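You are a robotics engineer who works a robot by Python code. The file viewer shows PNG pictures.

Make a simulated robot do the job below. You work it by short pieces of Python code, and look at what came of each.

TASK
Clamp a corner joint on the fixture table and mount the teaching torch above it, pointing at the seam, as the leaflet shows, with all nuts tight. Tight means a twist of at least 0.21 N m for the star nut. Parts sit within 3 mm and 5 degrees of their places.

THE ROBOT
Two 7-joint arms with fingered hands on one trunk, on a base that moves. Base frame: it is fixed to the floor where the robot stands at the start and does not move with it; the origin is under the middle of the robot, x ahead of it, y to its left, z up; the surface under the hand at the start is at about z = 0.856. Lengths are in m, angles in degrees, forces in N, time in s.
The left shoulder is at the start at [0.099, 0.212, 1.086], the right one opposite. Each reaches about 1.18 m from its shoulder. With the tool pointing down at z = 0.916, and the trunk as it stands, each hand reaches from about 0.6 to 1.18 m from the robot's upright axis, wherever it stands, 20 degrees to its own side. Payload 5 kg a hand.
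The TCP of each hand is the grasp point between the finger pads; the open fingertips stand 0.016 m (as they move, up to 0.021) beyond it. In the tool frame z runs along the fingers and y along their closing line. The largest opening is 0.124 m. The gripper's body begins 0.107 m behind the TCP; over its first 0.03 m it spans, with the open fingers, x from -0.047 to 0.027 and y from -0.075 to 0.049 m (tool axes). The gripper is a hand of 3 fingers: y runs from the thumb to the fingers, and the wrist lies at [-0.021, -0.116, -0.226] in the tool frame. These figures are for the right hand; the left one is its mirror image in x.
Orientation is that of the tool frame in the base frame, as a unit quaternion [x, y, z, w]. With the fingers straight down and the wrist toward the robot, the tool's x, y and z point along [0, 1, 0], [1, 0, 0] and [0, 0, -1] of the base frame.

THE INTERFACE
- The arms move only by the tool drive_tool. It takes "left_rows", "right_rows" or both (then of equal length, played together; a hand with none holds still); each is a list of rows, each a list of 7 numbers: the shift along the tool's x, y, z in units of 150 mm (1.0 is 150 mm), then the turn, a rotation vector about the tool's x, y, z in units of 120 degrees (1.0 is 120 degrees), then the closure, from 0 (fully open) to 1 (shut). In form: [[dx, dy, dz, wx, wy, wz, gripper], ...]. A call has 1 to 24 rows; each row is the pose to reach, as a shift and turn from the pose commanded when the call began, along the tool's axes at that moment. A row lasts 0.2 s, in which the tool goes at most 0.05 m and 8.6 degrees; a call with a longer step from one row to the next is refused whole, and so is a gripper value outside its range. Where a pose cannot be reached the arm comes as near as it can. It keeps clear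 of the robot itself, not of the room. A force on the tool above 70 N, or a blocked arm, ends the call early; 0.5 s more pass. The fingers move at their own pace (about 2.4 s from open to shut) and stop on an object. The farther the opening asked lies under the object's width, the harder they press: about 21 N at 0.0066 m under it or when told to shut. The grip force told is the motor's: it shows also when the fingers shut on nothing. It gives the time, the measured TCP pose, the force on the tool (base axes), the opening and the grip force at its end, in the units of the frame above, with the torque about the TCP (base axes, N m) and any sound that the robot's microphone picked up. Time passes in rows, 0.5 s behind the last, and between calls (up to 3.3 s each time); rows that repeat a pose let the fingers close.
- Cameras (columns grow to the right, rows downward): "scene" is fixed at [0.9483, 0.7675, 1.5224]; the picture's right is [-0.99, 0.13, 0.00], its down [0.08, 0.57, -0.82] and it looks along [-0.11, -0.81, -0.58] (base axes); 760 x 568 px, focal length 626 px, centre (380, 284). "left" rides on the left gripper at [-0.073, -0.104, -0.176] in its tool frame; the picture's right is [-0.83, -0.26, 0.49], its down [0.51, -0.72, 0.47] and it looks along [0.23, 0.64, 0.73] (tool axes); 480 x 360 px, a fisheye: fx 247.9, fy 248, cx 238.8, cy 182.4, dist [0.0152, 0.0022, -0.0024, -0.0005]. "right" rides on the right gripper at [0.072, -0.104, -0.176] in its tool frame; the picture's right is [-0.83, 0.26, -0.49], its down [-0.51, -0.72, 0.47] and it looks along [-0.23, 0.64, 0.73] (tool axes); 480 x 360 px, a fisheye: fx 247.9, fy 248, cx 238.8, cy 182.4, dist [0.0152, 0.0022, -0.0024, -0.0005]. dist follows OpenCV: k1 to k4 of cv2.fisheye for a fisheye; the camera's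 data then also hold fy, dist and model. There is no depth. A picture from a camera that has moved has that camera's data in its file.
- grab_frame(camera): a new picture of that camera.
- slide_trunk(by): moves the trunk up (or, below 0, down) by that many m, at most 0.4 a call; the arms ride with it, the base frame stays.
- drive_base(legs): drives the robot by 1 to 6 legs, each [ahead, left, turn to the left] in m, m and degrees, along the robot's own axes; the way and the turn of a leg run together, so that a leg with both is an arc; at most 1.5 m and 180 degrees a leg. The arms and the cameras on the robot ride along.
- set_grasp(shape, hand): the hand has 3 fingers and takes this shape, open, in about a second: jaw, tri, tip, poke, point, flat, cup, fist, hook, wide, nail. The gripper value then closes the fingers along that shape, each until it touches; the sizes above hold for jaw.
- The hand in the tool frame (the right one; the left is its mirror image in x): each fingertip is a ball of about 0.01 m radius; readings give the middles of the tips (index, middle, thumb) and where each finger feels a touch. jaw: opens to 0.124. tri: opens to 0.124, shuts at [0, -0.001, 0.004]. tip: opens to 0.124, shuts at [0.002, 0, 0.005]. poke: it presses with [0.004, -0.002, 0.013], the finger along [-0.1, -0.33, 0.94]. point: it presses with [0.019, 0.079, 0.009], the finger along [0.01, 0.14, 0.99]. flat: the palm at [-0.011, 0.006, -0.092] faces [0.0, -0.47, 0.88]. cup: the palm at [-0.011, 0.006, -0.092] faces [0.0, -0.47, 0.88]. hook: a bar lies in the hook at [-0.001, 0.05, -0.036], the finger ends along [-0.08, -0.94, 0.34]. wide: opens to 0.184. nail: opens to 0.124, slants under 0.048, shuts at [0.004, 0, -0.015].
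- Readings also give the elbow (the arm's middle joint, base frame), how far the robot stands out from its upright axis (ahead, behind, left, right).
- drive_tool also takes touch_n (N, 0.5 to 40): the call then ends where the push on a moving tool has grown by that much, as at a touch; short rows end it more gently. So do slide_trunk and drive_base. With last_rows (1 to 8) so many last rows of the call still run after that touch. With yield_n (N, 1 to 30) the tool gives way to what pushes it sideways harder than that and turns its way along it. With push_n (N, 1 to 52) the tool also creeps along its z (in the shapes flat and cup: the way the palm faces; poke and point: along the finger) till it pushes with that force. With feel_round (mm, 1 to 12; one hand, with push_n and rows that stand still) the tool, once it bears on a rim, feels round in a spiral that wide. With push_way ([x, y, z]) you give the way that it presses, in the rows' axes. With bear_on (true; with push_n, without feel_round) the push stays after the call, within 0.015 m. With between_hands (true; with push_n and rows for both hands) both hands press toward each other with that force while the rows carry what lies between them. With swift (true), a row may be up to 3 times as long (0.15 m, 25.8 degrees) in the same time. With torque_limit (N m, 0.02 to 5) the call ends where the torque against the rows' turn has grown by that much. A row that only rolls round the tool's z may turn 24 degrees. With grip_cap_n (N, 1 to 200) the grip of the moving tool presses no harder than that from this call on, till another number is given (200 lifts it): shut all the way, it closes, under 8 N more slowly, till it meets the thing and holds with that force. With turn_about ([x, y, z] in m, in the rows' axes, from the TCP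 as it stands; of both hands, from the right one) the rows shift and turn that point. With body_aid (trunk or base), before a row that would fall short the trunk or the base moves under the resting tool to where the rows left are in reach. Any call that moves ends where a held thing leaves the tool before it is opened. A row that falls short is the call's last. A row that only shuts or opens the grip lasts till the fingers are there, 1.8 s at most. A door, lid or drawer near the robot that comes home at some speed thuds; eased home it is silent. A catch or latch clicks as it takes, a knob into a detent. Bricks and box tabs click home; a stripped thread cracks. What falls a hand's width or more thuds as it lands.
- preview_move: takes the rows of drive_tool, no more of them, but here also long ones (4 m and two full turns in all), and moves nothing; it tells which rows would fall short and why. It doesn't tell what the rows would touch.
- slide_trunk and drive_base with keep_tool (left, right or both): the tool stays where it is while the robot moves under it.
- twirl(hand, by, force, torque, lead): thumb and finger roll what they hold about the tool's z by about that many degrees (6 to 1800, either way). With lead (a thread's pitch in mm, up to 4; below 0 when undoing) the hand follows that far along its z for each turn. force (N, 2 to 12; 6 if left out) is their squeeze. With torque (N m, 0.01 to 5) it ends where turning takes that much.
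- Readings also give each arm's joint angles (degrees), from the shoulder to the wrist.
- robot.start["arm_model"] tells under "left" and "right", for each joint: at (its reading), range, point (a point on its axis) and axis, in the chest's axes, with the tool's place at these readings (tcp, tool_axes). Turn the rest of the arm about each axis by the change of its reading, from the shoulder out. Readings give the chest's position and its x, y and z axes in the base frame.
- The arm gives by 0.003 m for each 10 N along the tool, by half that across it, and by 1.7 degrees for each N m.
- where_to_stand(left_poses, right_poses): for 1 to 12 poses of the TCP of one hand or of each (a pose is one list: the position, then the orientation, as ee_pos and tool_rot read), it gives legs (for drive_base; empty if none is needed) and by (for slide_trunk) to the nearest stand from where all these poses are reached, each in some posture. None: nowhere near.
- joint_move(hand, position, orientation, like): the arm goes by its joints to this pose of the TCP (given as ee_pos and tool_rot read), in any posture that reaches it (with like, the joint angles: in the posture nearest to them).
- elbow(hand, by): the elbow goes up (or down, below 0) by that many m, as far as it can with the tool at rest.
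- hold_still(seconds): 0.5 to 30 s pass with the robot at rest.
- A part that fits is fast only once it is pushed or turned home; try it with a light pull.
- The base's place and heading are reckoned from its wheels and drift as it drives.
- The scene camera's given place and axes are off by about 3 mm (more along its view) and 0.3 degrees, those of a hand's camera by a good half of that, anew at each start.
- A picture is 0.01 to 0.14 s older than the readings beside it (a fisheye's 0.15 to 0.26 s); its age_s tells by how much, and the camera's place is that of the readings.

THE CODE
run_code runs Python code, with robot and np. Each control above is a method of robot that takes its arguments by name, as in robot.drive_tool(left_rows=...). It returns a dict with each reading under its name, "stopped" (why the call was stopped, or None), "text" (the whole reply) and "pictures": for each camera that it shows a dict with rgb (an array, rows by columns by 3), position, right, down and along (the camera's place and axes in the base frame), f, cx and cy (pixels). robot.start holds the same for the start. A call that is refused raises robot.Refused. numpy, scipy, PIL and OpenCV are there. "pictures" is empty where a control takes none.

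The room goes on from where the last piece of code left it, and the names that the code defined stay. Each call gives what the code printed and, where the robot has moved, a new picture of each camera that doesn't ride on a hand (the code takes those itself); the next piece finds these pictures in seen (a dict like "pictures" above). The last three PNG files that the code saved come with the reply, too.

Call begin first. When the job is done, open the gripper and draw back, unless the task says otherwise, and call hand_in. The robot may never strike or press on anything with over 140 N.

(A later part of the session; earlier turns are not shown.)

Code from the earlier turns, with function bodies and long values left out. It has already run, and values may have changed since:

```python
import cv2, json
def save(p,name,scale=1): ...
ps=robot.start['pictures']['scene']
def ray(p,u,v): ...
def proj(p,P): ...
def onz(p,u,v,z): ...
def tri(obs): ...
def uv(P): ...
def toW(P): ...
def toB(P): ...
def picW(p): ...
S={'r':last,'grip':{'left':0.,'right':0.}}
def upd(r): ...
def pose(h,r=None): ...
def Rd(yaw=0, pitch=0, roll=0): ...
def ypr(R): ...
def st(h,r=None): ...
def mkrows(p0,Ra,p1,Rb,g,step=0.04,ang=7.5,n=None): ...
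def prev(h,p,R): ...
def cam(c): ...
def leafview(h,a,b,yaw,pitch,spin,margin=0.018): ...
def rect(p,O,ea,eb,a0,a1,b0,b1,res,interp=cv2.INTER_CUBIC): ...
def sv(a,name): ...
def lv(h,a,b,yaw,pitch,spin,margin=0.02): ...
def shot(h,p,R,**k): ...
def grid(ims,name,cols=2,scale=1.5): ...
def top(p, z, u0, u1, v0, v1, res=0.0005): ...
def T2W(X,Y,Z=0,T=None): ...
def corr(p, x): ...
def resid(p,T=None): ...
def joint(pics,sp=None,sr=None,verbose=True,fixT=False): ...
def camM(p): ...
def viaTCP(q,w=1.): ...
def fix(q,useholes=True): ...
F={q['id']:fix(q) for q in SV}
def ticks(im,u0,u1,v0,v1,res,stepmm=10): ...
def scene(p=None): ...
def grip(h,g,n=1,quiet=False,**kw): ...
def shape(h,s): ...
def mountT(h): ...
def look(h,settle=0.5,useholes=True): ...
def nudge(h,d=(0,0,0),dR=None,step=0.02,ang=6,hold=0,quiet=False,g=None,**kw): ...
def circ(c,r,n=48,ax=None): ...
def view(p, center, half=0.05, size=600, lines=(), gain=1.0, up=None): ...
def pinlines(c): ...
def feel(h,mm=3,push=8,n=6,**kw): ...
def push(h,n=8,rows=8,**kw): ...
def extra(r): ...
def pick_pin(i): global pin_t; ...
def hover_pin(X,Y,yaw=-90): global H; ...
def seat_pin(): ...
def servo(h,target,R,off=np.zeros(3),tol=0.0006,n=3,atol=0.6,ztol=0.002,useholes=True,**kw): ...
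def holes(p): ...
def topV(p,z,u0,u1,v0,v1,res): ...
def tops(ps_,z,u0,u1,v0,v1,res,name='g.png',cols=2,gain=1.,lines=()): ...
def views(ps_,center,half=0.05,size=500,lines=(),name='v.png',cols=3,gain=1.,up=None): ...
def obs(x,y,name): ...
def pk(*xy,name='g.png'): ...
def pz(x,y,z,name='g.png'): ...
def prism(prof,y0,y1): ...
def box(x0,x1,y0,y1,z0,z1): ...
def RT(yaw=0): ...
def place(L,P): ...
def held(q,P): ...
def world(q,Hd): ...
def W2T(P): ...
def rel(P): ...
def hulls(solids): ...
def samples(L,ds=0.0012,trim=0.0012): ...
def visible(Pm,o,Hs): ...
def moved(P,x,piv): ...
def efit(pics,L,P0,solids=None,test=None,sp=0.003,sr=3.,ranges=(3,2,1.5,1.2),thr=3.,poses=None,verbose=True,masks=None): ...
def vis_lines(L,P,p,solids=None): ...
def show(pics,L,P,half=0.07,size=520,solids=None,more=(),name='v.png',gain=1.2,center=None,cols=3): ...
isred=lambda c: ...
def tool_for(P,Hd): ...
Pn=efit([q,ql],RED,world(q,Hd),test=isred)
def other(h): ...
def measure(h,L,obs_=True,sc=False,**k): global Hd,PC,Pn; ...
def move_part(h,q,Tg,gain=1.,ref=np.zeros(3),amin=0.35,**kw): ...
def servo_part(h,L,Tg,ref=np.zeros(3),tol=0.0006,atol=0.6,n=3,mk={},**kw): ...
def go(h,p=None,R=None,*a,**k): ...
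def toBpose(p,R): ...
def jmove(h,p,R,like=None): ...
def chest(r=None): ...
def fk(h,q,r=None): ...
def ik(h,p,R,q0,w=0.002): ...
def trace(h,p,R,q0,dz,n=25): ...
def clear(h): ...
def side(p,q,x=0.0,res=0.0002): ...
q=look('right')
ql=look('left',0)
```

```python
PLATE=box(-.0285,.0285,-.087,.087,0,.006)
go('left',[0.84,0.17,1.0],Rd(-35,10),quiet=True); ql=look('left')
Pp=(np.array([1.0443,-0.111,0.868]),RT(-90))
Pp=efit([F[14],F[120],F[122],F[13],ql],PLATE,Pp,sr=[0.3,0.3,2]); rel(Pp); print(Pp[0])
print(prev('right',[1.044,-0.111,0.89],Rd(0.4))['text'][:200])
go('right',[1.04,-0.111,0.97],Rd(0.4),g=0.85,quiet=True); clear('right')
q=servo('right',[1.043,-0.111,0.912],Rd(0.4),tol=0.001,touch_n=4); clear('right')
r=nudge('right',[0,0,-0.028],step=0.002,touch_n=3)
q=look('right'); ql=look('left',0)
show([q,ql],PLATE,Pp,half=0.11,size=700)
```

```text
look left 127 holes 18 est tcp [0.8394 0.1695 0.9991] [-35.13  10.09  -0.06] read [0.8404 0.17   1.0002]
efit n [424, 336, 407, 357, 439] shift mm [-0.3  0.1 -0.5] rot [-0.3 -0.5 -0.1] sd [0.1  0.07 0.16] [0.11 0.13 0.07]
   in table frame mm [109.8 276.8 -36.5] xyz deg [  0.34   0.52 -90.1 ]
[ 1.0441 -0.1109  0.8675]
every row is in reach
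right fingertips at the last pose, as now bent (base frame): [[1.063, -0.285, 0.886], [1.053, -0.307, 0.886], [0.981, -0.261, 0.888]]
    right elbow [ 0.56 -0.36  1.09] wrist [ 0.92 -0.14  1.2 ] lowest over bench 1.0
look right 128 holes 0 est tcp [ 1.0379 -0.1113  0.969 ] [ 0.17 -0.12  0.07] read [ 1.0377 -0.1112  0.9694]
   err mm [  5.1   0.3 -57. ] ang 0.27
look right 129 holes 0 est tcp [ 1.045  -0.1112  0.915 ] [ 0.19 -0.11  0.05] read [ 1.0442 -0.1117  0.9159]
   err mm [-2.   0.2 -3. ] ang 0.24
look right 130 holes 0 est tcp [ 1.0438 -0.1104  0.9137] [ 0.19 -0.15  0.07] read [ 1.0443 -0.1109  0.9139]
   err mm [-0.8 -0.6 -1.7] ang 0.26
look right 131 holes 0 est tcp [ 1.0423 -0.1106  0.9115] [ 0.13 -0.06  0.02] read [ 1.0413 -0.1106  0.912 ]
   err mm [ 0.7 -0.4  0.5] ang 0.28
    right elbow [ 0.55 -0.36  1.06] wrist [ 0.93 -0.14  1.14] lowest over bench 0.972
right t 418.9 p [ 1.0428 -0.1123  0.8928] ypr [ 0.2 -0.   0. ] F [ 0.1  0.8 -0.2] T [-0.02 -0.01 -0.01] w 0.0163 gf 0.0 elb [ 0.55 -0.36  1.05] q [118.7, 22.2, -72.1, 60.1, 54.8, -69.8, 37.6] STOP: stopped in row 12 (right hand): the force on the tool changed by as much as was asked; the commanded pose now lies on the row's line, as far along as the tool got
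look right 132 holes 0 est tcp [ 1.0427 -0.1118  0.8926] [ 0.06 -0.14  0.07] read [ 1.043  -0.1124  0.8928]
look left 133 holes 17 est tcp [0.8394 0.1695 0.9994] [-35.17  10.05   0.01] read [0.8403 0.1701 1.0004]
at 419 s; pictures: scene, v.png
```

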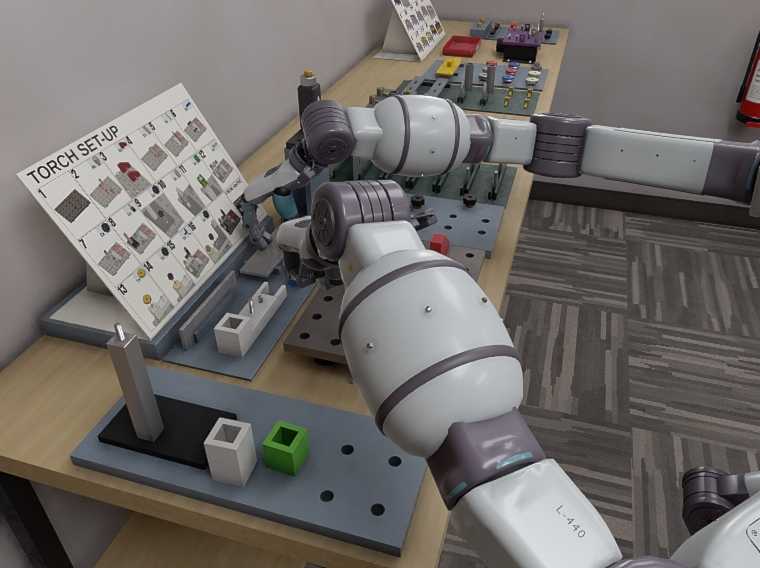

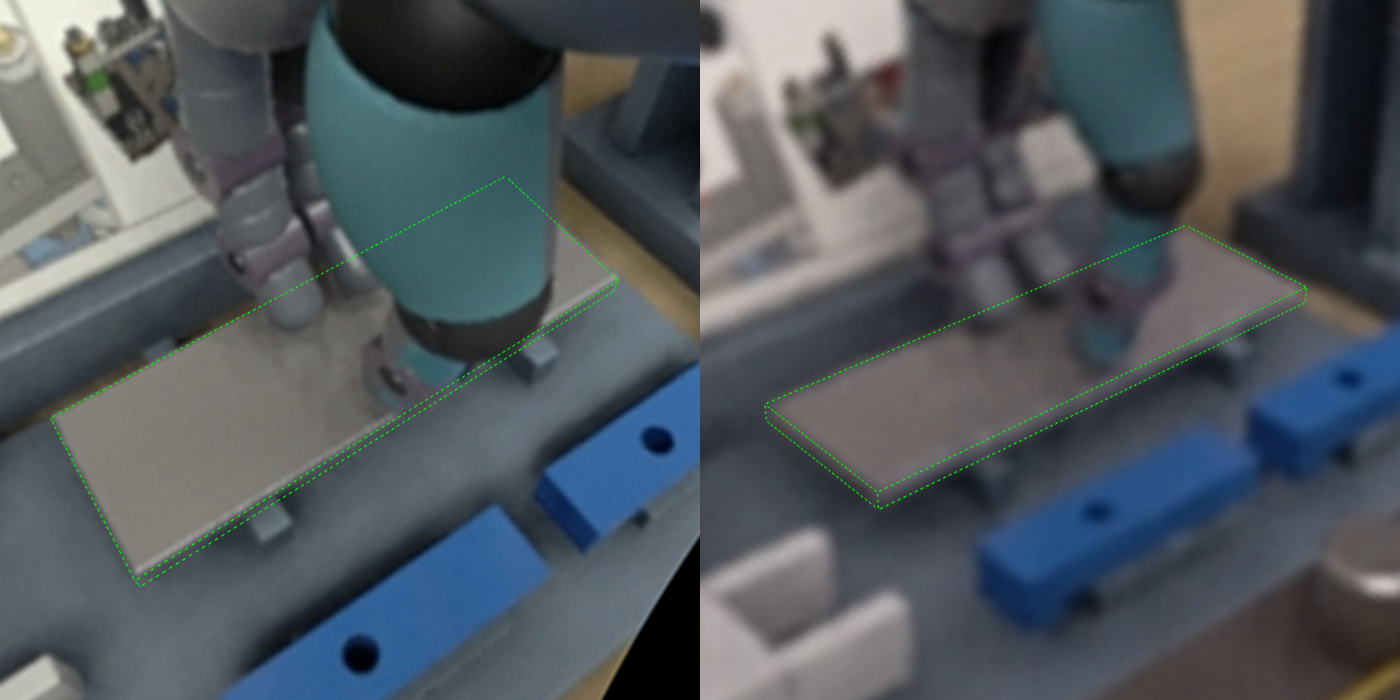

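```python
push('right',10,6)
g=S['grip']['right']
rows=[[0,-0.012*(i/12)/0.15,0,0,0,0,g] for i in range(1,13)]+[[0,-0.012/0.15,0,0,0,0,g]]*2
r=upd(robot.drive_tool(right_rows=rows,push_n=10)); st('right')
nudge('right',[0,0,0.02],step=0.005)
q=look('right'); ql=look('left',0)
Pp2=efit([q,ql],PLATE,(Pp[0]+[-0.011,0,0],Pp[1]),sr=[0.3,0.3,3],sp=[0.004,0.003,0.0005],ranges=(5,3,2,1.5)); print(Pp2[0]); rel(Pp2)
show([q,ql],PLATE,Pp2,half=0.11,size=700)
```

```text
right t 420.7 p [ 1.0415 -0.1118  0.8932] ypr [ 0.2 -0.3  0.2] F [-0.7  0.9  8.5] T [0.05 0.18 0.03] w 0.0197 gf 0.0 elb [ 0.55 -0.36  1.05] q [118.6, 22.1, -71.9, 59.8, 54.9, -69.8, 37.4]  
    ['right_touch: [-, -, [0.0053, -0.0247, 0.0157]]']
right t 423.8 p [ 1.0328 -0.1118  0.8909] ypr [0.  0.7 0.2] F [ 2.8  1.4 10.2] T [ 0.14 -0.26  0.01] w 0.018 gf 0.0 elb [ 0.55 -0.37  1.04] q [117.8, 23.8, -71.8, 63.7, 53.7, -70.2, 39.5]  
right t 425.2 p [ 1.0324 -0.1125  0.9043] ypr [ 0.1 -0.2 -0. ] F [-0.2 -0.3 -0.4] T [ 0.04 -0.    0.  ] w 0.0173 gf 0.0 elb [ 0.55 -0.37  1.05] q [118.7, 23.4, -71.2, 63.2, 54.4, -71.7, 38.7]  
look right 134 holes 0 est tcp [ 1.0319 -0.1118  0.9035] [ 0.14 -0.13  0.02] read [ 1.0323 -0.1124  0.9041]
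look left 135 holes 17 est tcp [0.8395 0.1695 0.9995] [-35.17  10.04   0.  ] read [0.8411 0.1706 1.0009]
efit n [324, 523] shift mm [ 4.5 -1.5  1.2] rot [1.  0.  0.3] sd [0.13 0.08 0.2 ] [0.15 0.25 0.11]
[ 1.0376 -0.1124  0.8687]
   in table frame mm [111.2 270.4 -35.2] xyz deg [ -0.62   0.5  -89.8 ]
at 426 s; pictures: scene, v.png
```

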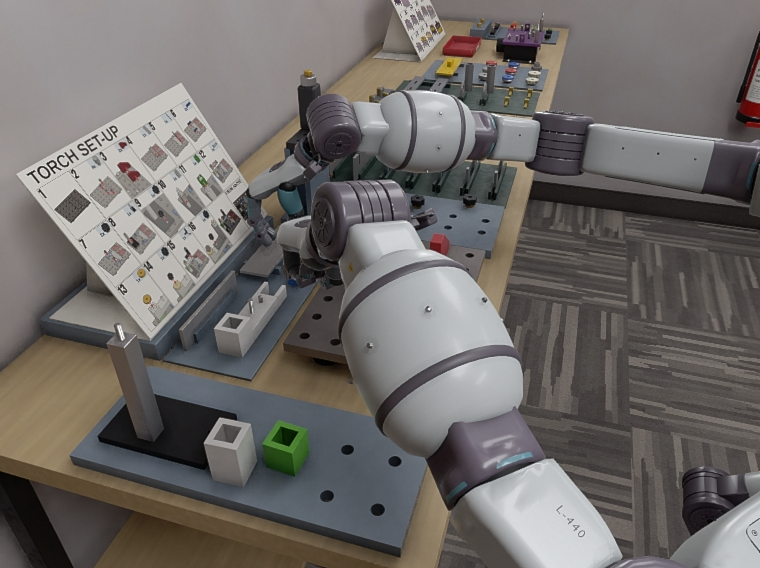

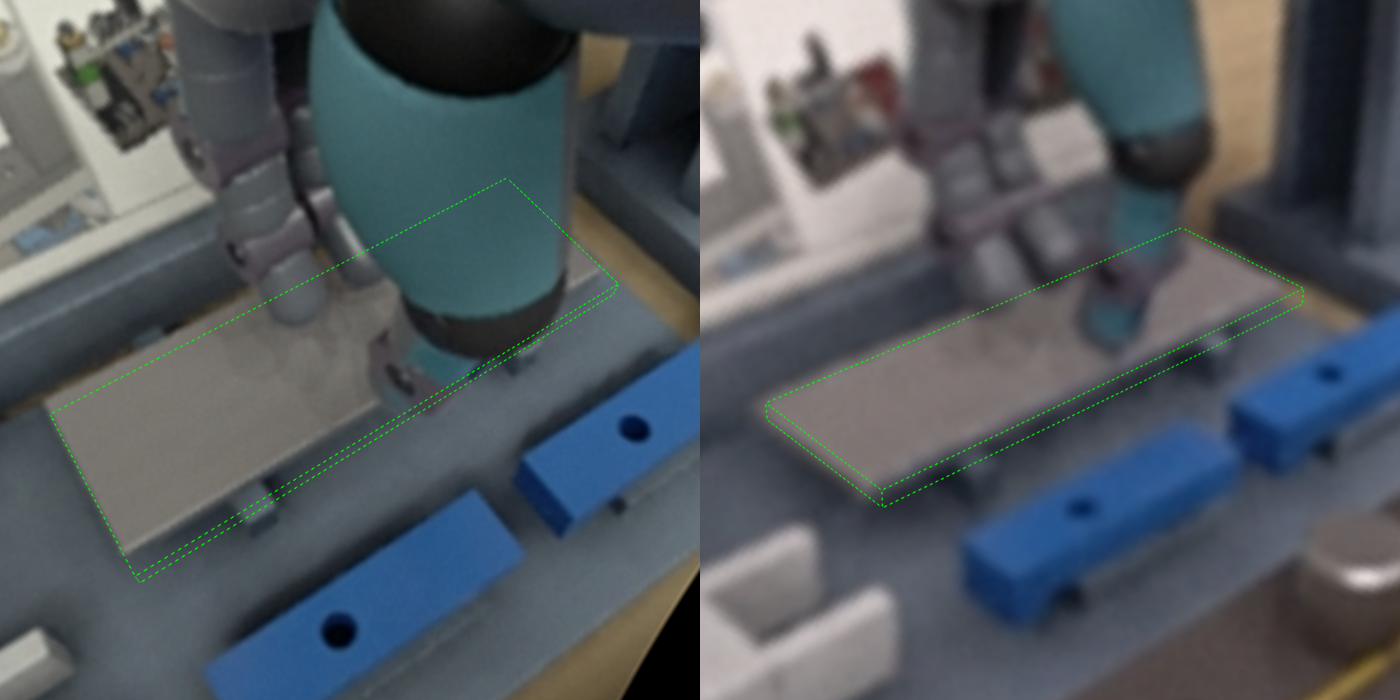

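```python
Pp2=efit([q,ql],PLATE,Pp,sr=[0.3,0.3,3],sp=[0.002,0.002,0.0005]); print(Pp2[0])
nudge('right',[0.003,0,0.004],g=0.47,hold=3)
q=servo('right',[1.038,-0.111,0.902],Rd(0.4),tol=0.0008,touch_n=3)
r=nudge('right',[0,0,0.8865-q['ep'][2]],step=0.0015,touch_n=2.5); print(r['right_fingertips'])
q=look('right'); ql=look('left',0)
show([q,ql],PLATE,Pp2,half=0.08,size=700)
```

```text
efit n [270, 398] shift mm [ 1.4 -1.2 -1.2] rot [-0.3  0.  -0.2] sd [0.13 0.09 0.19] [0.15 0.18 0.1 ]
[ 1.0454 -0.1121  0.8663]
right t 426.9 p [ 1.0342 -0.112   0.9082] ypr [ 0.1 -0.2 -0. ] F [0.5 0.8 0.6] T [ 0.    0.02 -0.01] w 0.0621 gf 0.1 elb [ 0.55 -0.37  1.06] q [119.0, 23.0, -71.0, 62.3, 54.5, -71.8, 38.2]  
look right 136 holes 0 est tcp [ 1.0343 -0.1121  0.9086] [ 0.14 -0.12  0.06] read [ 1.0343 -0.1121  0.908 ]
   err mm [ 3.7  1.1 -6.6] ang 0.29
look right 137 holes 0 est tcp [ 1.0359 -0.1109  0.9026] [ 0.11 -0.15  0.04] read [ 1.0367 -0.1105  0.9031]
   err mm [ 2.1 -0.1 -0.6] ang 0.33
look right 138 holes 0 est tcp [ 1.0375 -0.1108  0.9009] [ 0.1  -0.09  0.06] read [ 1.0375 -0.1106  0.9007]
   err mm [ 0.5 -0.2  1.1] ang 0.32
right t 432.7 p [ 1.0381 -0.1112  0.8884] ypr [ 0.1 -0.   0. ] F [-1.1  0.6  1.1] T [-0.02 -0.03 -0.04] w 0.0622 gf 0.1 elb [ 0.55 -0.36  1.04] q [117.7, 22.7, -71.0, 61.7, 53.6, -70.6, 38.2] STOP: stopped in row 10 (right hand): the force on the tool changed by as much as was asked; the commanded pose now lies on the row's line, as far along as the tool got
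    ['right_touch: [-, [-0.0126, 0.056, 0.0052], -]']
[[0.0122, 0.0418, 0.0052], [-0.0125, 0.0426, 0.0046], [0.0001, -0.0435, 0.004]]
look right 139 holes 0 est tcp [ 1.0377 -0.1117  0.8888] [0.13 0.02 0.06] read [ 1.0379 -0.1118  0.8886]
look left 140 holes 17 est tcp [0.8392 0.1694 0.9996] [-35.18  10.05   0.01] read [0.8409 0.1707 1.001 ]
at 433 s; pictures: scene, v.png
```

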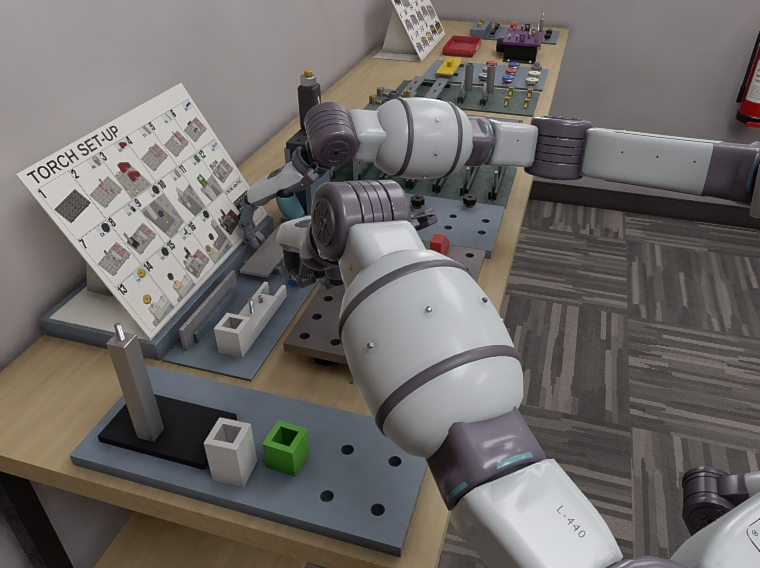

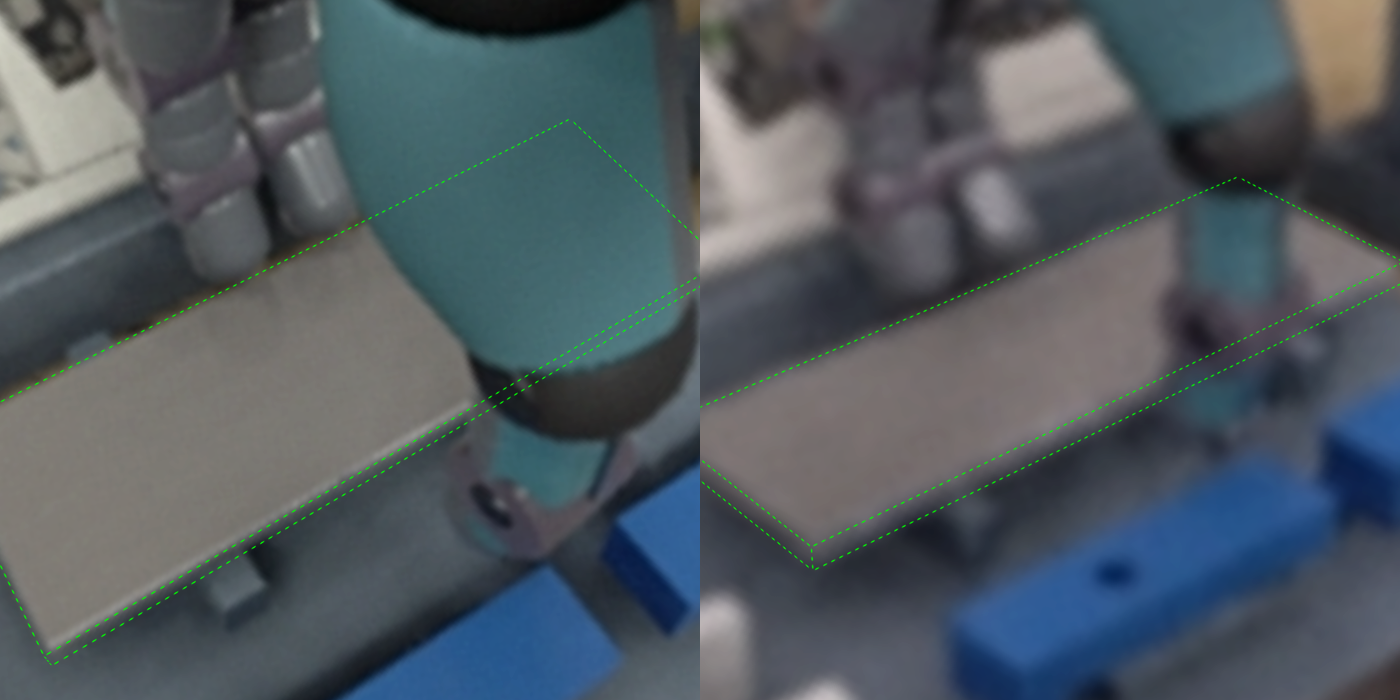

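```python
r=nudge('right',[-0.0045,0,-0.003],step=0.001,touch_n=9); print(r['right_fingertips'])
r=grip('right',0.55,2,grip_cap_n=10)
q=look('right'); ql=look('left',0)
Pp3=efit([q,ql],PLATE,(Pp[0]+[-0.004,0,0],Pp[1]),sr=[0.3,0.3,3],sp=[0.004,0.002,0.0005],ranges=(4,3,2,1.5)); print(Pp3[0])
show([q,ql],PLATE,Pp3,half=0.1,size=700)
```

```text
right t 434.9 p [ 1.034  -0.1105  0.8879] ypr [ 0.1  0.3 -0. ] F [1.4 0.3 5.1] T [-0.05 -0.22  0.05] w 0.0669 gf 0.1 elb [ 0.55 -0.37  1.04] q [117.4, 23.2, -70.9, 62.9, 53.1, -70.5, 38.8]  
    ['right_touch: [[0.0118, 0.0387, 0.0119], [-0.0116, 0.0453, 0.0105], -]']
[[0.012, 0.0432, 0.0044], [-0.0122, 0.0442, 0.0053], [0.0005, -0.0441, 0.004]]
right t 436.6 p [ 1.0355 -0.1128  0.8868] ypr [-0.   0.2 -0.1] F [1.8 0.8 3.4] T [-0.03 -0.1   0.  ] w 0.057 gf 0.0 elb [ 0.55 -0.37  1.04] q [117.4, 23.2, -70.9, 62.8, 53.2, -70.5, 38.7]  
   tips [[0.0122, 0.0378, 0.0052], [-0.0117, 0.0382, 0.0043], [0.0001, -0.0383, 0.0036]] ['right_touch: [[0.0121, 0.033, 0.012], [-0.013, 0.033, 0.0119], -]']
look right 141 holes 0 est tcp [ 1.035  -0.1125  0.8879] [ 0.01  0.32 -0.02] read [ 1.0352 -0.1129  0.8875]
look left 142 holes 17 est tcp [0.8392 0.1695 0.9996] [-35.18  10.07   0.02] read [0.8409 0.1706 1.0009]
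efit n [324, 536] shift mm [-0.2 -1.6 -0.8] rot [-0.1  0.5 -0.4] sd [0.12 0.08 0.19] [0.15 0.17 0.1 ]
[ 1.0398 -0.1126  0.8667]
at 437 s; pictures: scene, v.png
```

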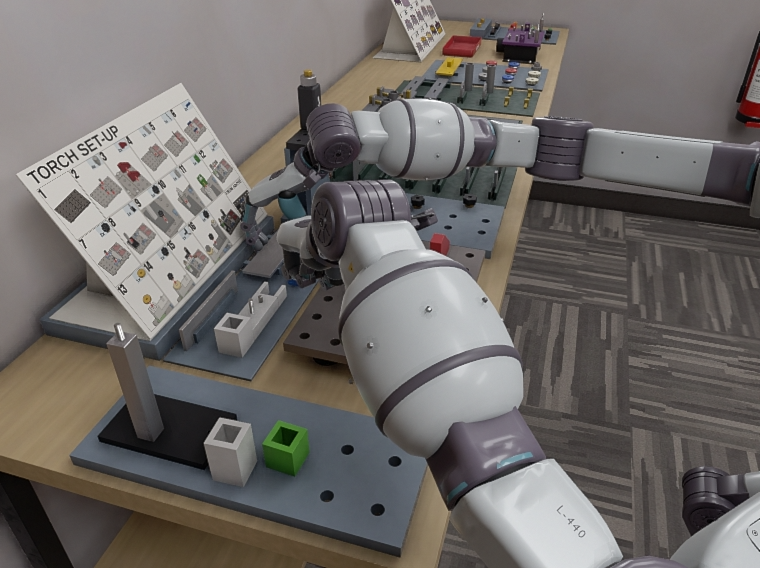

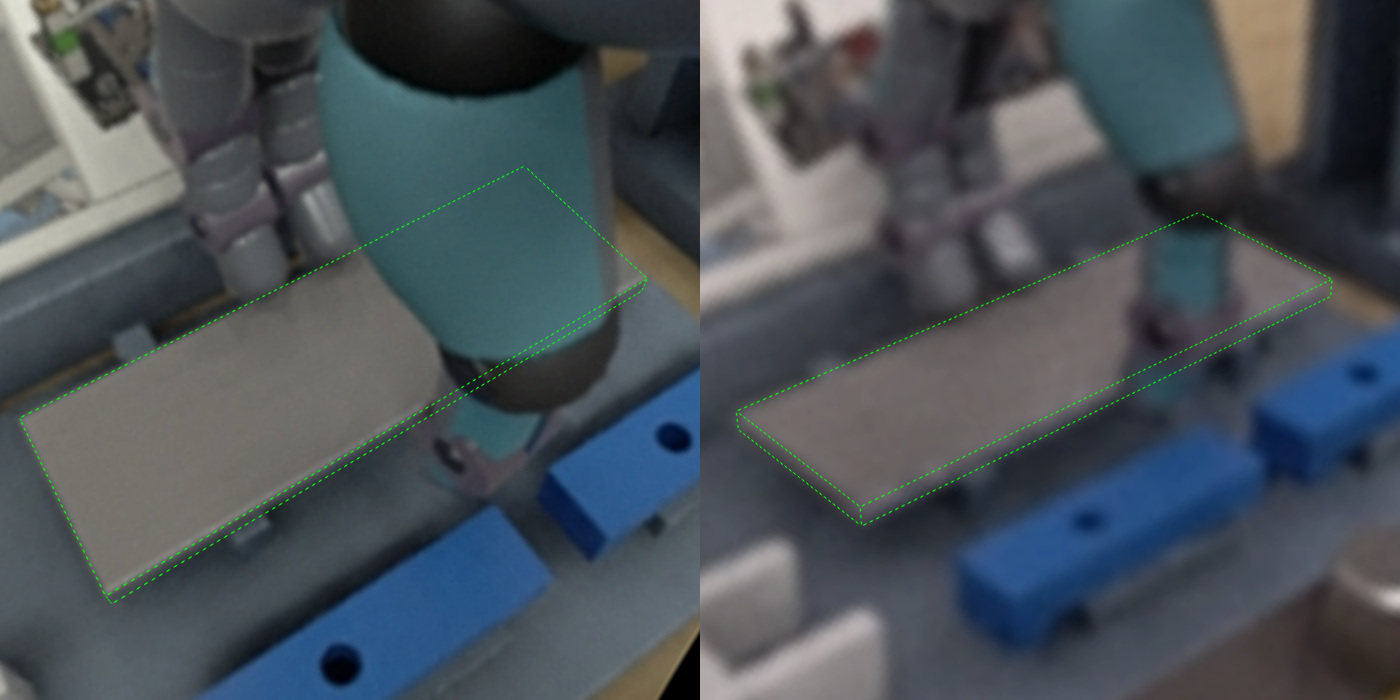

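```python
r=nudge('right',[-0.0045,0,-0.002],step=0.001,touch_n=9); print(r['right_fingertips'])
q=look('right'); ql=look('left',0)
Pp3=efit([q,ql],PLATE,(Pp3[0]+[-0.005,0,0],Pp[1]),sr=[0.3,0.3,3],sp=[0.004,0.002,0.0005],ranges=(4,3,2,1.5)); print(Pp3[0])
show([q,ql],PLATE,Pp3,half=0.1,size=700)
```

```text
right t 438.6 p [ 1.0307 -0.1129  0.8872] ypr [ 0.2  0.2 -0.1] F [2.5 0.1 4.5] T [-0.04 -0.15 -0.04] w 0.0557 gf 0.1 elb [ 0.55 -0.37  1.04] q [117.1, 23.7, -70.8, 63.9, 53.0, -70.7, 39.2]  
    ['right_touch: [[0.0125, 0.0325, 0.0127], [-0.0116, 0.0333, 0.0123], -]']
[[0.0122, 0.037, 0.0049], [-0.0123, 0.0375, 0.0052], [0.0001, -0.0383, 0.0036]]
look right 143 holes 0 est tcp [ 1.0307 -0.1124  0.8875] [0.11 0.4  0.08] read [ 1.0306 -0.1132  0.8875]
look left 144 holes 17 est tcp [0.8392 0.1694 0.9997] [-35.18  10.06   0.02] read [0.8408 0.1705 1.0011]
efit n [327, 545] shift mm [0.4 0.9 0.3] rot [-0.   0.6 -0.8] sd [0.12 0.08 0.19] [0.14 0.17 0.09]
[ 1.0352 -0.1117  0.8671]
at 439 s; pictures: scene, v.png
```

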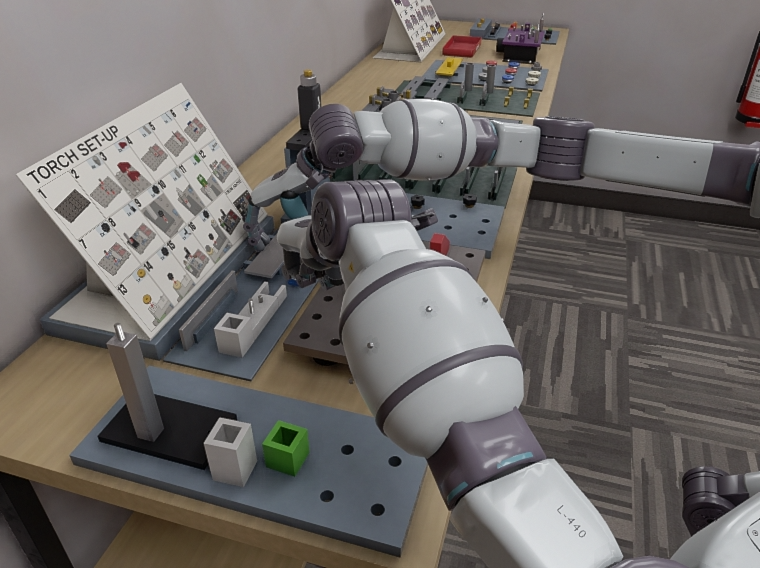

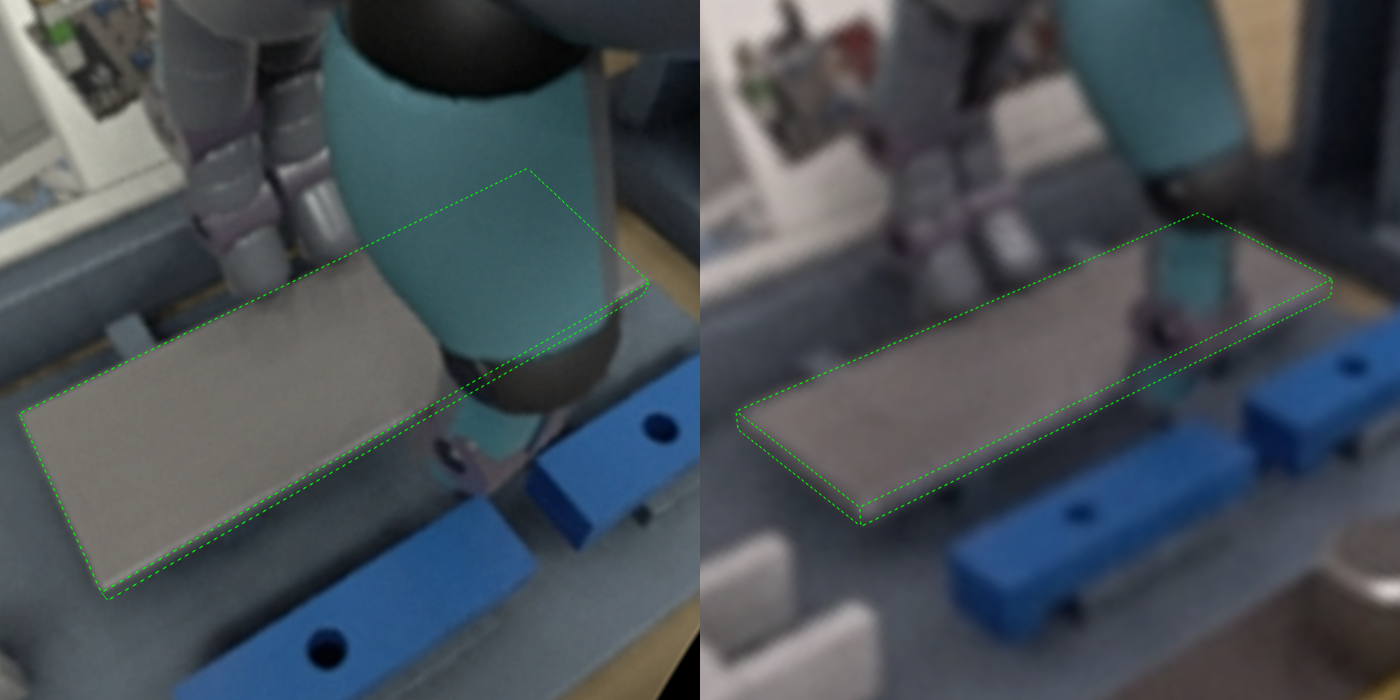

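```python
nudge('right',[0.0035,0.0008,0.003],g=0.485,hold=3,step=0.002)
q=look('right')
r=nudge('right',np.array([1.0345,-0.1115,0.8803])-q['ep'],step=0.001,touch_n=3); print(r['right_fingertips'])
q=look('right')
```

```text
right t 440.5 p [ 1.0333 -0.1099  0.8876] ypr [ 0.2 -0.2  0.1] F [0.2 0.8 0.2] T [-0.04  0.    0.  ] w 0.0637 gf 0.1 elb [ 0.55 -0.37  1.04] q [117.3, 23.2, -70.7, 63.1, 53.3, -71.0, 38.8]  
look right 145 holes 0 est tcp [ 1.0327 -0.1102  0.8872] [ 0.18 -0.11  0.  ] read [ 1.0333 -0.1099  0.8876]
right t 442.7 p [ 1.0331 -0.111   0.8863] ypr [0.2 0.2 0. ] F [-0.6 -0.7  2.1] T [-0.03 -0.09 -0.01] w 0.0636 gf 0.1 elb [ 0.55 -0.37  1.04] q [117.1, 23.2, -70.6, 63.1, 53.0, -70.8, 38.8] STOP: stopped in row 6 (right hand): the force on the tool changed by as much as was asked; the commanded pose now lies on the row's line, as far along as the tool got
    ['right_touch: [-, [-0.0133, 0.0612, 0.0013], -]']
[[0.0124, 0.042, 0.0048], [-0.0128, 0.0402, 0.005], [0.0002, -0.0434, 0.0028]]
look right 146 holes 0 est tcp [ 1.0332 -0.1113  0.8865] [0.08 0.06 0.08] read [ 1.0329 -0.1114  0.8862]
at 443 s; pictures: scene
```

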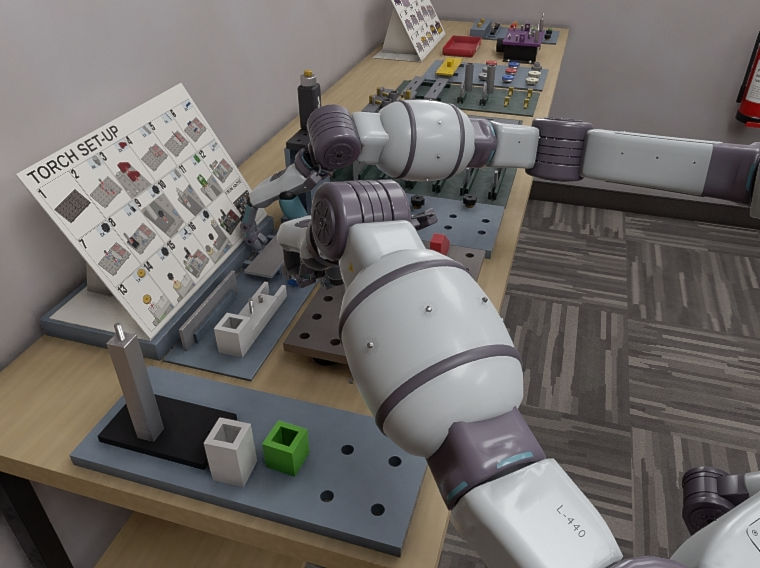

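```python
nudge('right',[-0.001,-0.006,0.004],step=0.002,quiet=True)
grip('right',0.52,2,quiet=True)
q=look('right')
r=nudge('right',np.array([1.033,-0.1175,0.8865])-q['ep'],step=0.001,touch_n=5); print(r['right_fingertips'])
r=nudge('right',[-0.006,0,-0.003],step=0.001,touch_n=9); print(r['right_fingertips'])
q=look('right'); ql=look('left',0)
Pp3=efit([q,ql],PLATE,(Pp3[0]+[-0.004,0,0],Pp[1]),sr=[0.3,0.3,3],sp=[0.004,0.002,0.0005],ranges=(4,3,2,1.5)); print(Pp3[0]); rel(Pp3)
show([q,ql],PLATE,Pp3,half=0.1,size=700)
```

```text
look right 147 holes 0 est tcp [ 1.0324 -0.1168  0.8898] [ 0.12 -0.06  0.12] read [ 1.0329 -0.1162  0.8901]
right t 446.6 p [ 1.0323 -0.1183  0.8864] ypr [ 0.1 -0.1  0.1] F [-0.  -0.2  0.1] T [-0.02 -0.01  0.  ] w 0.0601 gf 0.1 elb [ 0.55 -0.37  1.04] q [117.0, 23.8, -70.3, 63.3, 53.2, -70.9, 38.3]  
[[0.0116, 0.04, 0.0043], [-0.0115, 0.0388, 0.0047], [-0.0008, -0.041, 0.0032]]
right t 448.5 p [ 1.0273 -0.1181  0.8835] ypr [0.2 0.1 0.1] F [1.9 0.9 1. ] T [ 0.01 -0.03  0.03] w 0.0592 gf 0.1 elb [ 0.55 -0.37  1.03] q [116.6, 24.3, -70.2, 64.8, 52.8, -71.2, 39.1]  
    ['right_touch: [[0.0122, 0.0306, 0.0076], [-0.0119, 0.0315, 0.0083], -]']
[[0.0125, 0.0393, 0.0052], [-0.0115, 0.0388, 0.0047], [-0.0008, -0.041, 0.0032]]
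look right 148 holes 0 est tcp [ 1.0282 -0.1176  0.883 ] [ 0.25 -0.06  0.15] read [ 1.0273 -0.1181  0.8831]
look left 149 holes 17 est tcp [0.8396 0.1695 0.9994] [-35.18  10.03   0.01] read [0.8413 0.1706 1.0007]
efit n [319, 535] shift mm [-0.7 -0.2 -0.4] rot [ 0.2  0.7 -1.2] sd [0.12 0.08 0.19] [0.15 0.16 0.1 ]
[ 1.0304 -0.1119  0.8667]
   in table frame mm [110.6 263.2 -37.3] xyz deg [  0.18  -0.22 -91.28]
at 449 s; pictures: scene, v.png
```

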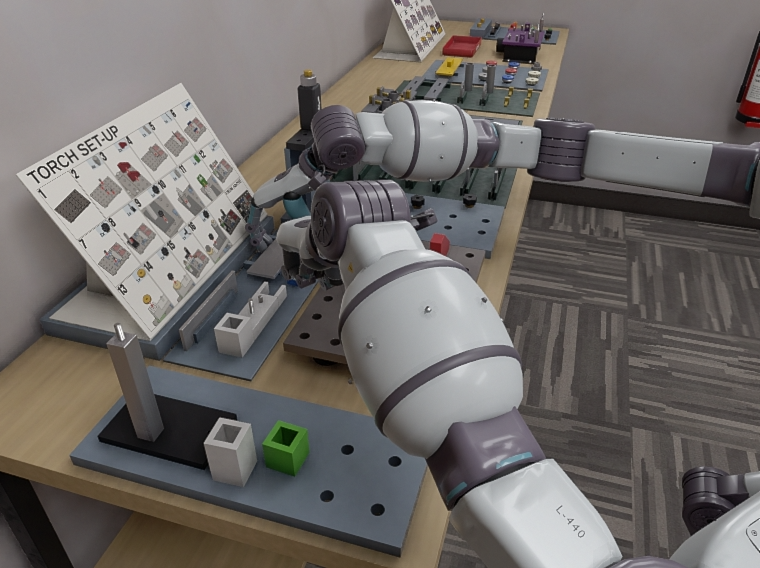

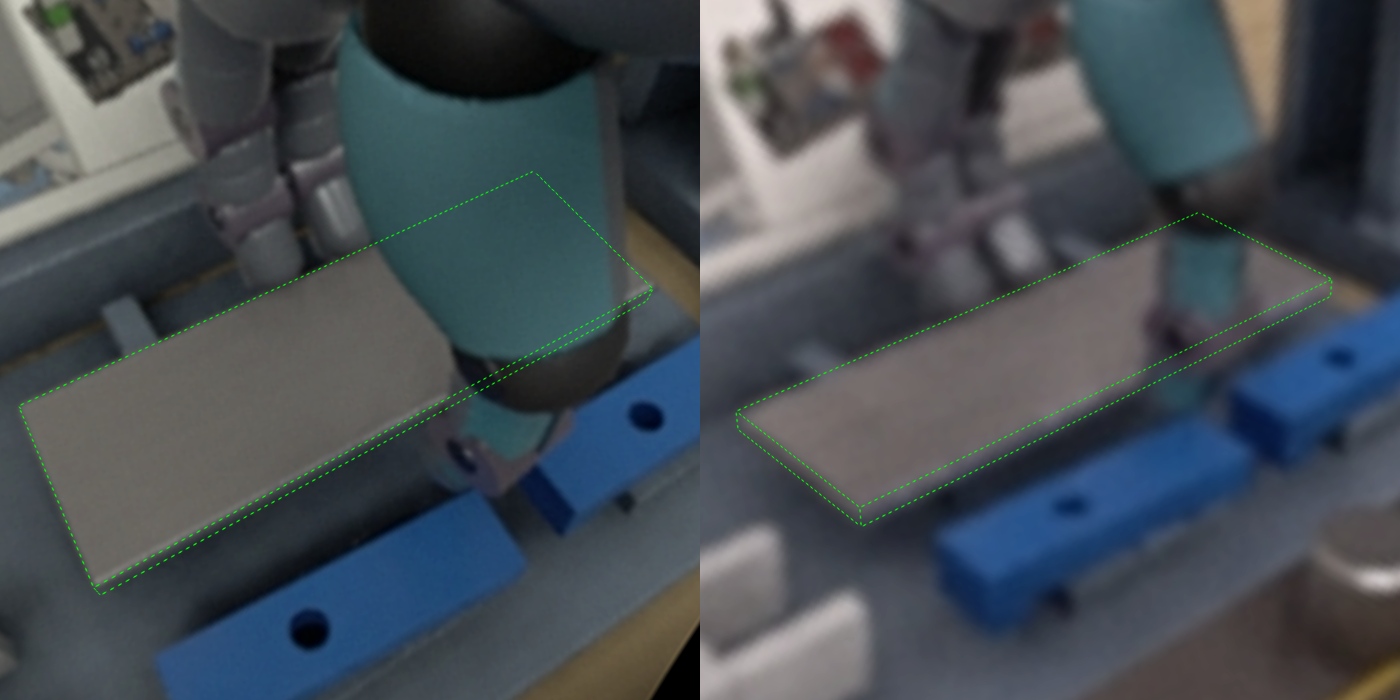

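```python
r=nudge('right',[0,0,-0.003],step=0.001,touch_n=5); print(r['right_fingertips'])
r=grip('right',1.0,4,grip_cap_n=24)
q1=look('right'); ql=look('left',0)
Pp3=efit([q1,ql],PLATE,Pp3,sr=[0.5,0.5,3],sp=[0.003,0.002,0.0005]); Hd=held(q1,Pp3); print(Hd[0])
r=nudge('right',[0,0,0.012],step=0.002)
r=upd(robot.hold_still(seconds=1)); st('right'); print(extra(r))
q=measure('right',PLATE,sr=[3,3,1],sp=0.002)
show(PC,PLATE,Pn,half=0.1,size=700)
```

```text
right t 450.4 p [ 1.0273 -0.1167  0.8808] ypr [ 0.1 -0.1  0.1] F [ 1.9 -0.1  0.5] T [0.04 0.04 0.  ] w 0.0601 gf 0.0 elb [ 0.54 -0.38  1.03] q [116.3, 24.4, -70.2, 64.8, 52.7, -71.1, 39.2]  
    ['right_touch: [[0.012, 0.0306, 0.0049], [-0.0115, 0.0308, 0.0053], -]']
[[0.0121, 0.0399, 0.0058], [-0.0125, 0.0401, 0.0056], [-0.0008, -0.041, 0.0032]]
right t 451.7 p [ 1.0269 -0.1166  0.881 ] ypr [ 0.1 -0.2  0.1] F [ 0.3 -0.3  0.7] T [0.   0.07 0.  ] w 0.0526 gf 21.2 elb [ 0.54 -0.38  1.03] q [116.4, 24.4, -70.2, 64.8, 52.7, -71.2, 39.1]  
   tips [[0.0123, 0.0376, 0.0043], [-0.0127, 0.038, 0.004], [0.0003, -0.0335, 0.0035]] ['right_touch: [[0.012, 0.0318, 0.0048], [-0.0122, 0.0298, 0.0044], [0.0007, -0.0259, 0.0042]]']
look right 150 holes 0 est tcp [ 1.0268 -0.1167  0.8804] [ 0.15 -0.27  0.07] read [ 1.027  -0.1166  0.881 ]
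look left 151 holes 17 est tcp [0.8395 0.1695 0.9995] [-35.18  10.03   0.01] read [0.8412 0.1706 1.0007]
efit n [315, 419] shift mm [-1.9  0.9  0.8] rot [-0.1  0.5 -0.5] sd [0.11 0.08 0.17] [0.15 0.18 0.09]
[0.0057 0.0018 0.0129]
right t 453.9 p [ 1.0278 -0.1175  0.8894] ypr [ 0.  -0.1  0.1] F [-1.6 -0.5 -3.8] T [-0.04 -0.03  0.  ] w 0.0378 gf 20.8 elb [ 0.54 -0.38  1.04] q [116.9, 24.2, -69.8, 64.6, 52.9, -71.8, 38.8]  
    ['right_touch: [[0.0123, 0.0244, 0.0064], [-0.0122, 0.0244, 0.0063], [-0.0068, -0.0314, 0.0148]]']
right t 454.9 p [ 1.0278 -0.1175  0.8895] ypr [ 0.2 -0.2 -0. ] F [-0.2  0.5 -4.1] T [-0.05 -0.01  0.02] w 0.0378 gf 21.1 elb [ 0.54 -0.38  1.04] q [116.9, 24.2, -69.9, 64.7, 52.9, -71.8, 38.8]  
['right_touch: [[0.012, 0.024, 0.006], [-0.0115, 0.0239, 0.0057], [-0.0073, -0.0312, 0.0144]]']
look right 152 holes 0 est tcp [ 1.0272 -0.1177  0.8892] [ 0.15 -0.12  0.01] read [ 1.0278 -0.1175  0.8895]
look left 153 holes 17 est tcp [0.8399 0.1694 0.999 ] [-35.18  10.02  -0.  ] read [0.8411 0.1708 0.9987]
efit n [168, 397] shift mm [ 0.4 -0.2 -5.7] rot [-0.8  0.8  2. ] sd [0.18 0.09 0.21] [0.18 0.31 0.18]
   in table frame mm [110.9 262.1 -33.4] xyz deg [  1.08  -1.29 -89.73]
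at 455 s; pictures: scene, v.png
```

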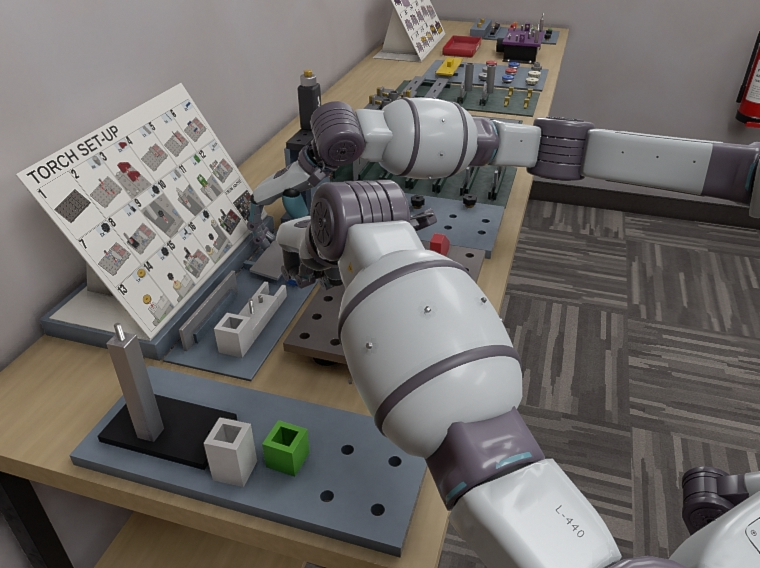

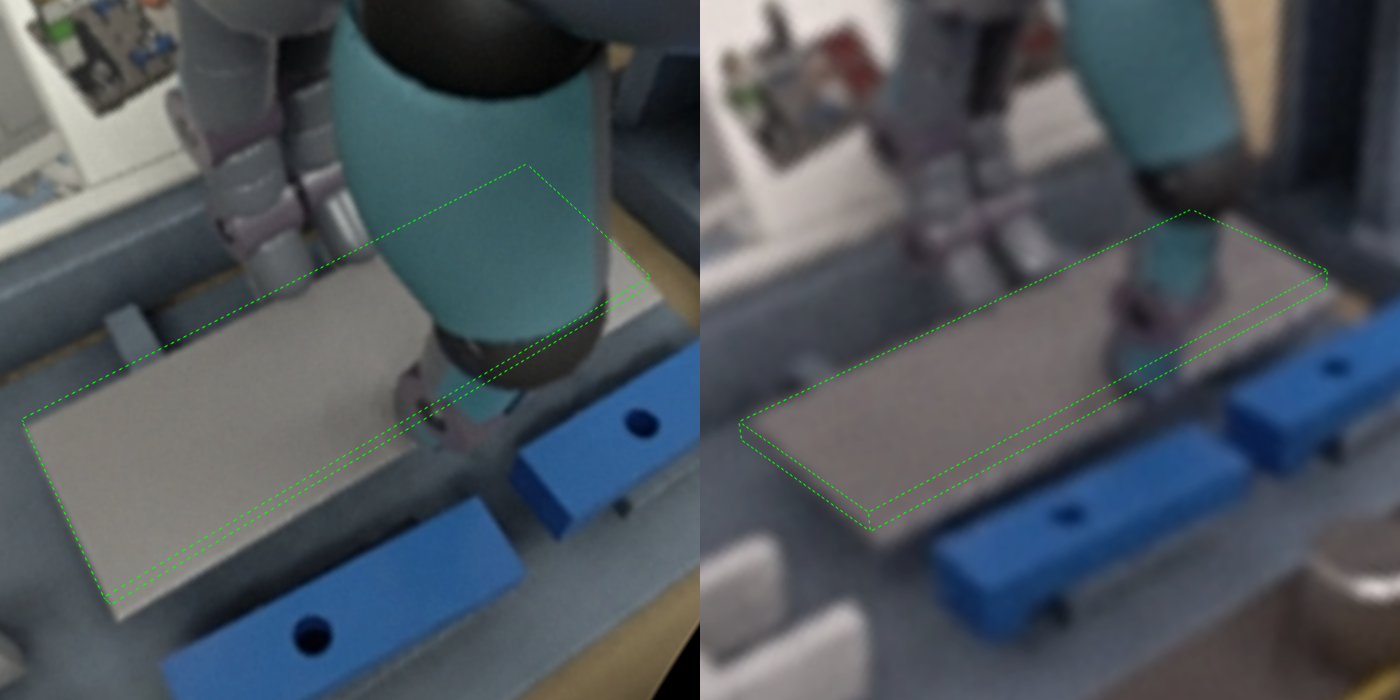

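```python
r=nudge('right',[0.001,0,-0.006],step=0.001,touch_n=8); print(r['right_fingertips'])
r=grip('right',0.62,2,quiet=True); r=grip('right',0.53,2)
q=look('right'); ql=look('left',0)
Pp4=efit([q,ql],PLATE,(Pp3[0]+[-0.004,0,0],Pp3[1]),sr=[1,1,3],sp=[0.004,0.002,0.0005],ranges=(5,3,2,1.5)); print(Pp4[0]); rel(Pp4)
show([q,ql],PLATE,Pp4,half=0.1,size=700)
```

```text
right t 456.9 p [ 1.0274 -0.1175  0.8884] ypr [ 0.1 -0.2  0.1] F [ 0.4 -1.1  1.4] T [ 0.    0.09 -0.01] w 0.0371 gf 21.0 elb [ 0.54 -0.38  1.04] q [116.7, 24.2, -69.8, 64.6, 52.9, -71.7, 38.8]  
    ['right_touch: [[0.0123, 0.0242, 0.0063], [-0.0124, 0.0234, 0.0065], [-0.0052, -0.0308, 0.0152]]']
[[0.0122, 0.032, 0.0057], [-0.0124, 0.0307, 0.0051], [0.0018, -0.0281, 0.0031]]
right t 459.6 p [ 1.0272 -0.1182  0.8863] ypr [ 0.2 -0.2 -0. ] F [ 0.3 -0.5 -0.1] T [-0.02  0.   -0.03] w 0.0582 gf 0.0 elb [ 0.55 -0.38  1.04] q [116.6, 24.2, -69.8, 64.7, 52.7, -71.6, 38.9]  
   tips [[0.0116, 0.0381, 0.0046], [-0.012, 0.0393, 0.0044], [0.0004, -0.0403, 0.0039]] []
look right 154 holes 0 est tcp [ 1.0268 -0.1178  0.8861] [ 0.17 -0.12  0.04] read [ 1.0272 -0.1182  0.8864]
look left 155 holes 17 est tcp [0.8395 0.1695 0.9994] [-35.18  10.08   0.01] read [0.8401 0.17   0.9979]
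efit n [309, 549] shift mm [-2.1 -0.8  0.7] rot [0.7 0.7 0.2] sd [0.11 0.08 0.16] [0.15 0.17 0.09]
[ 1.0224 -0.1117  0.8682]
   in table frame mm [110.4 255.2 -35.7] xyz deg [ -0.41  -1.37 -91.52]
at 460 s; pictures: scene, v.png
```

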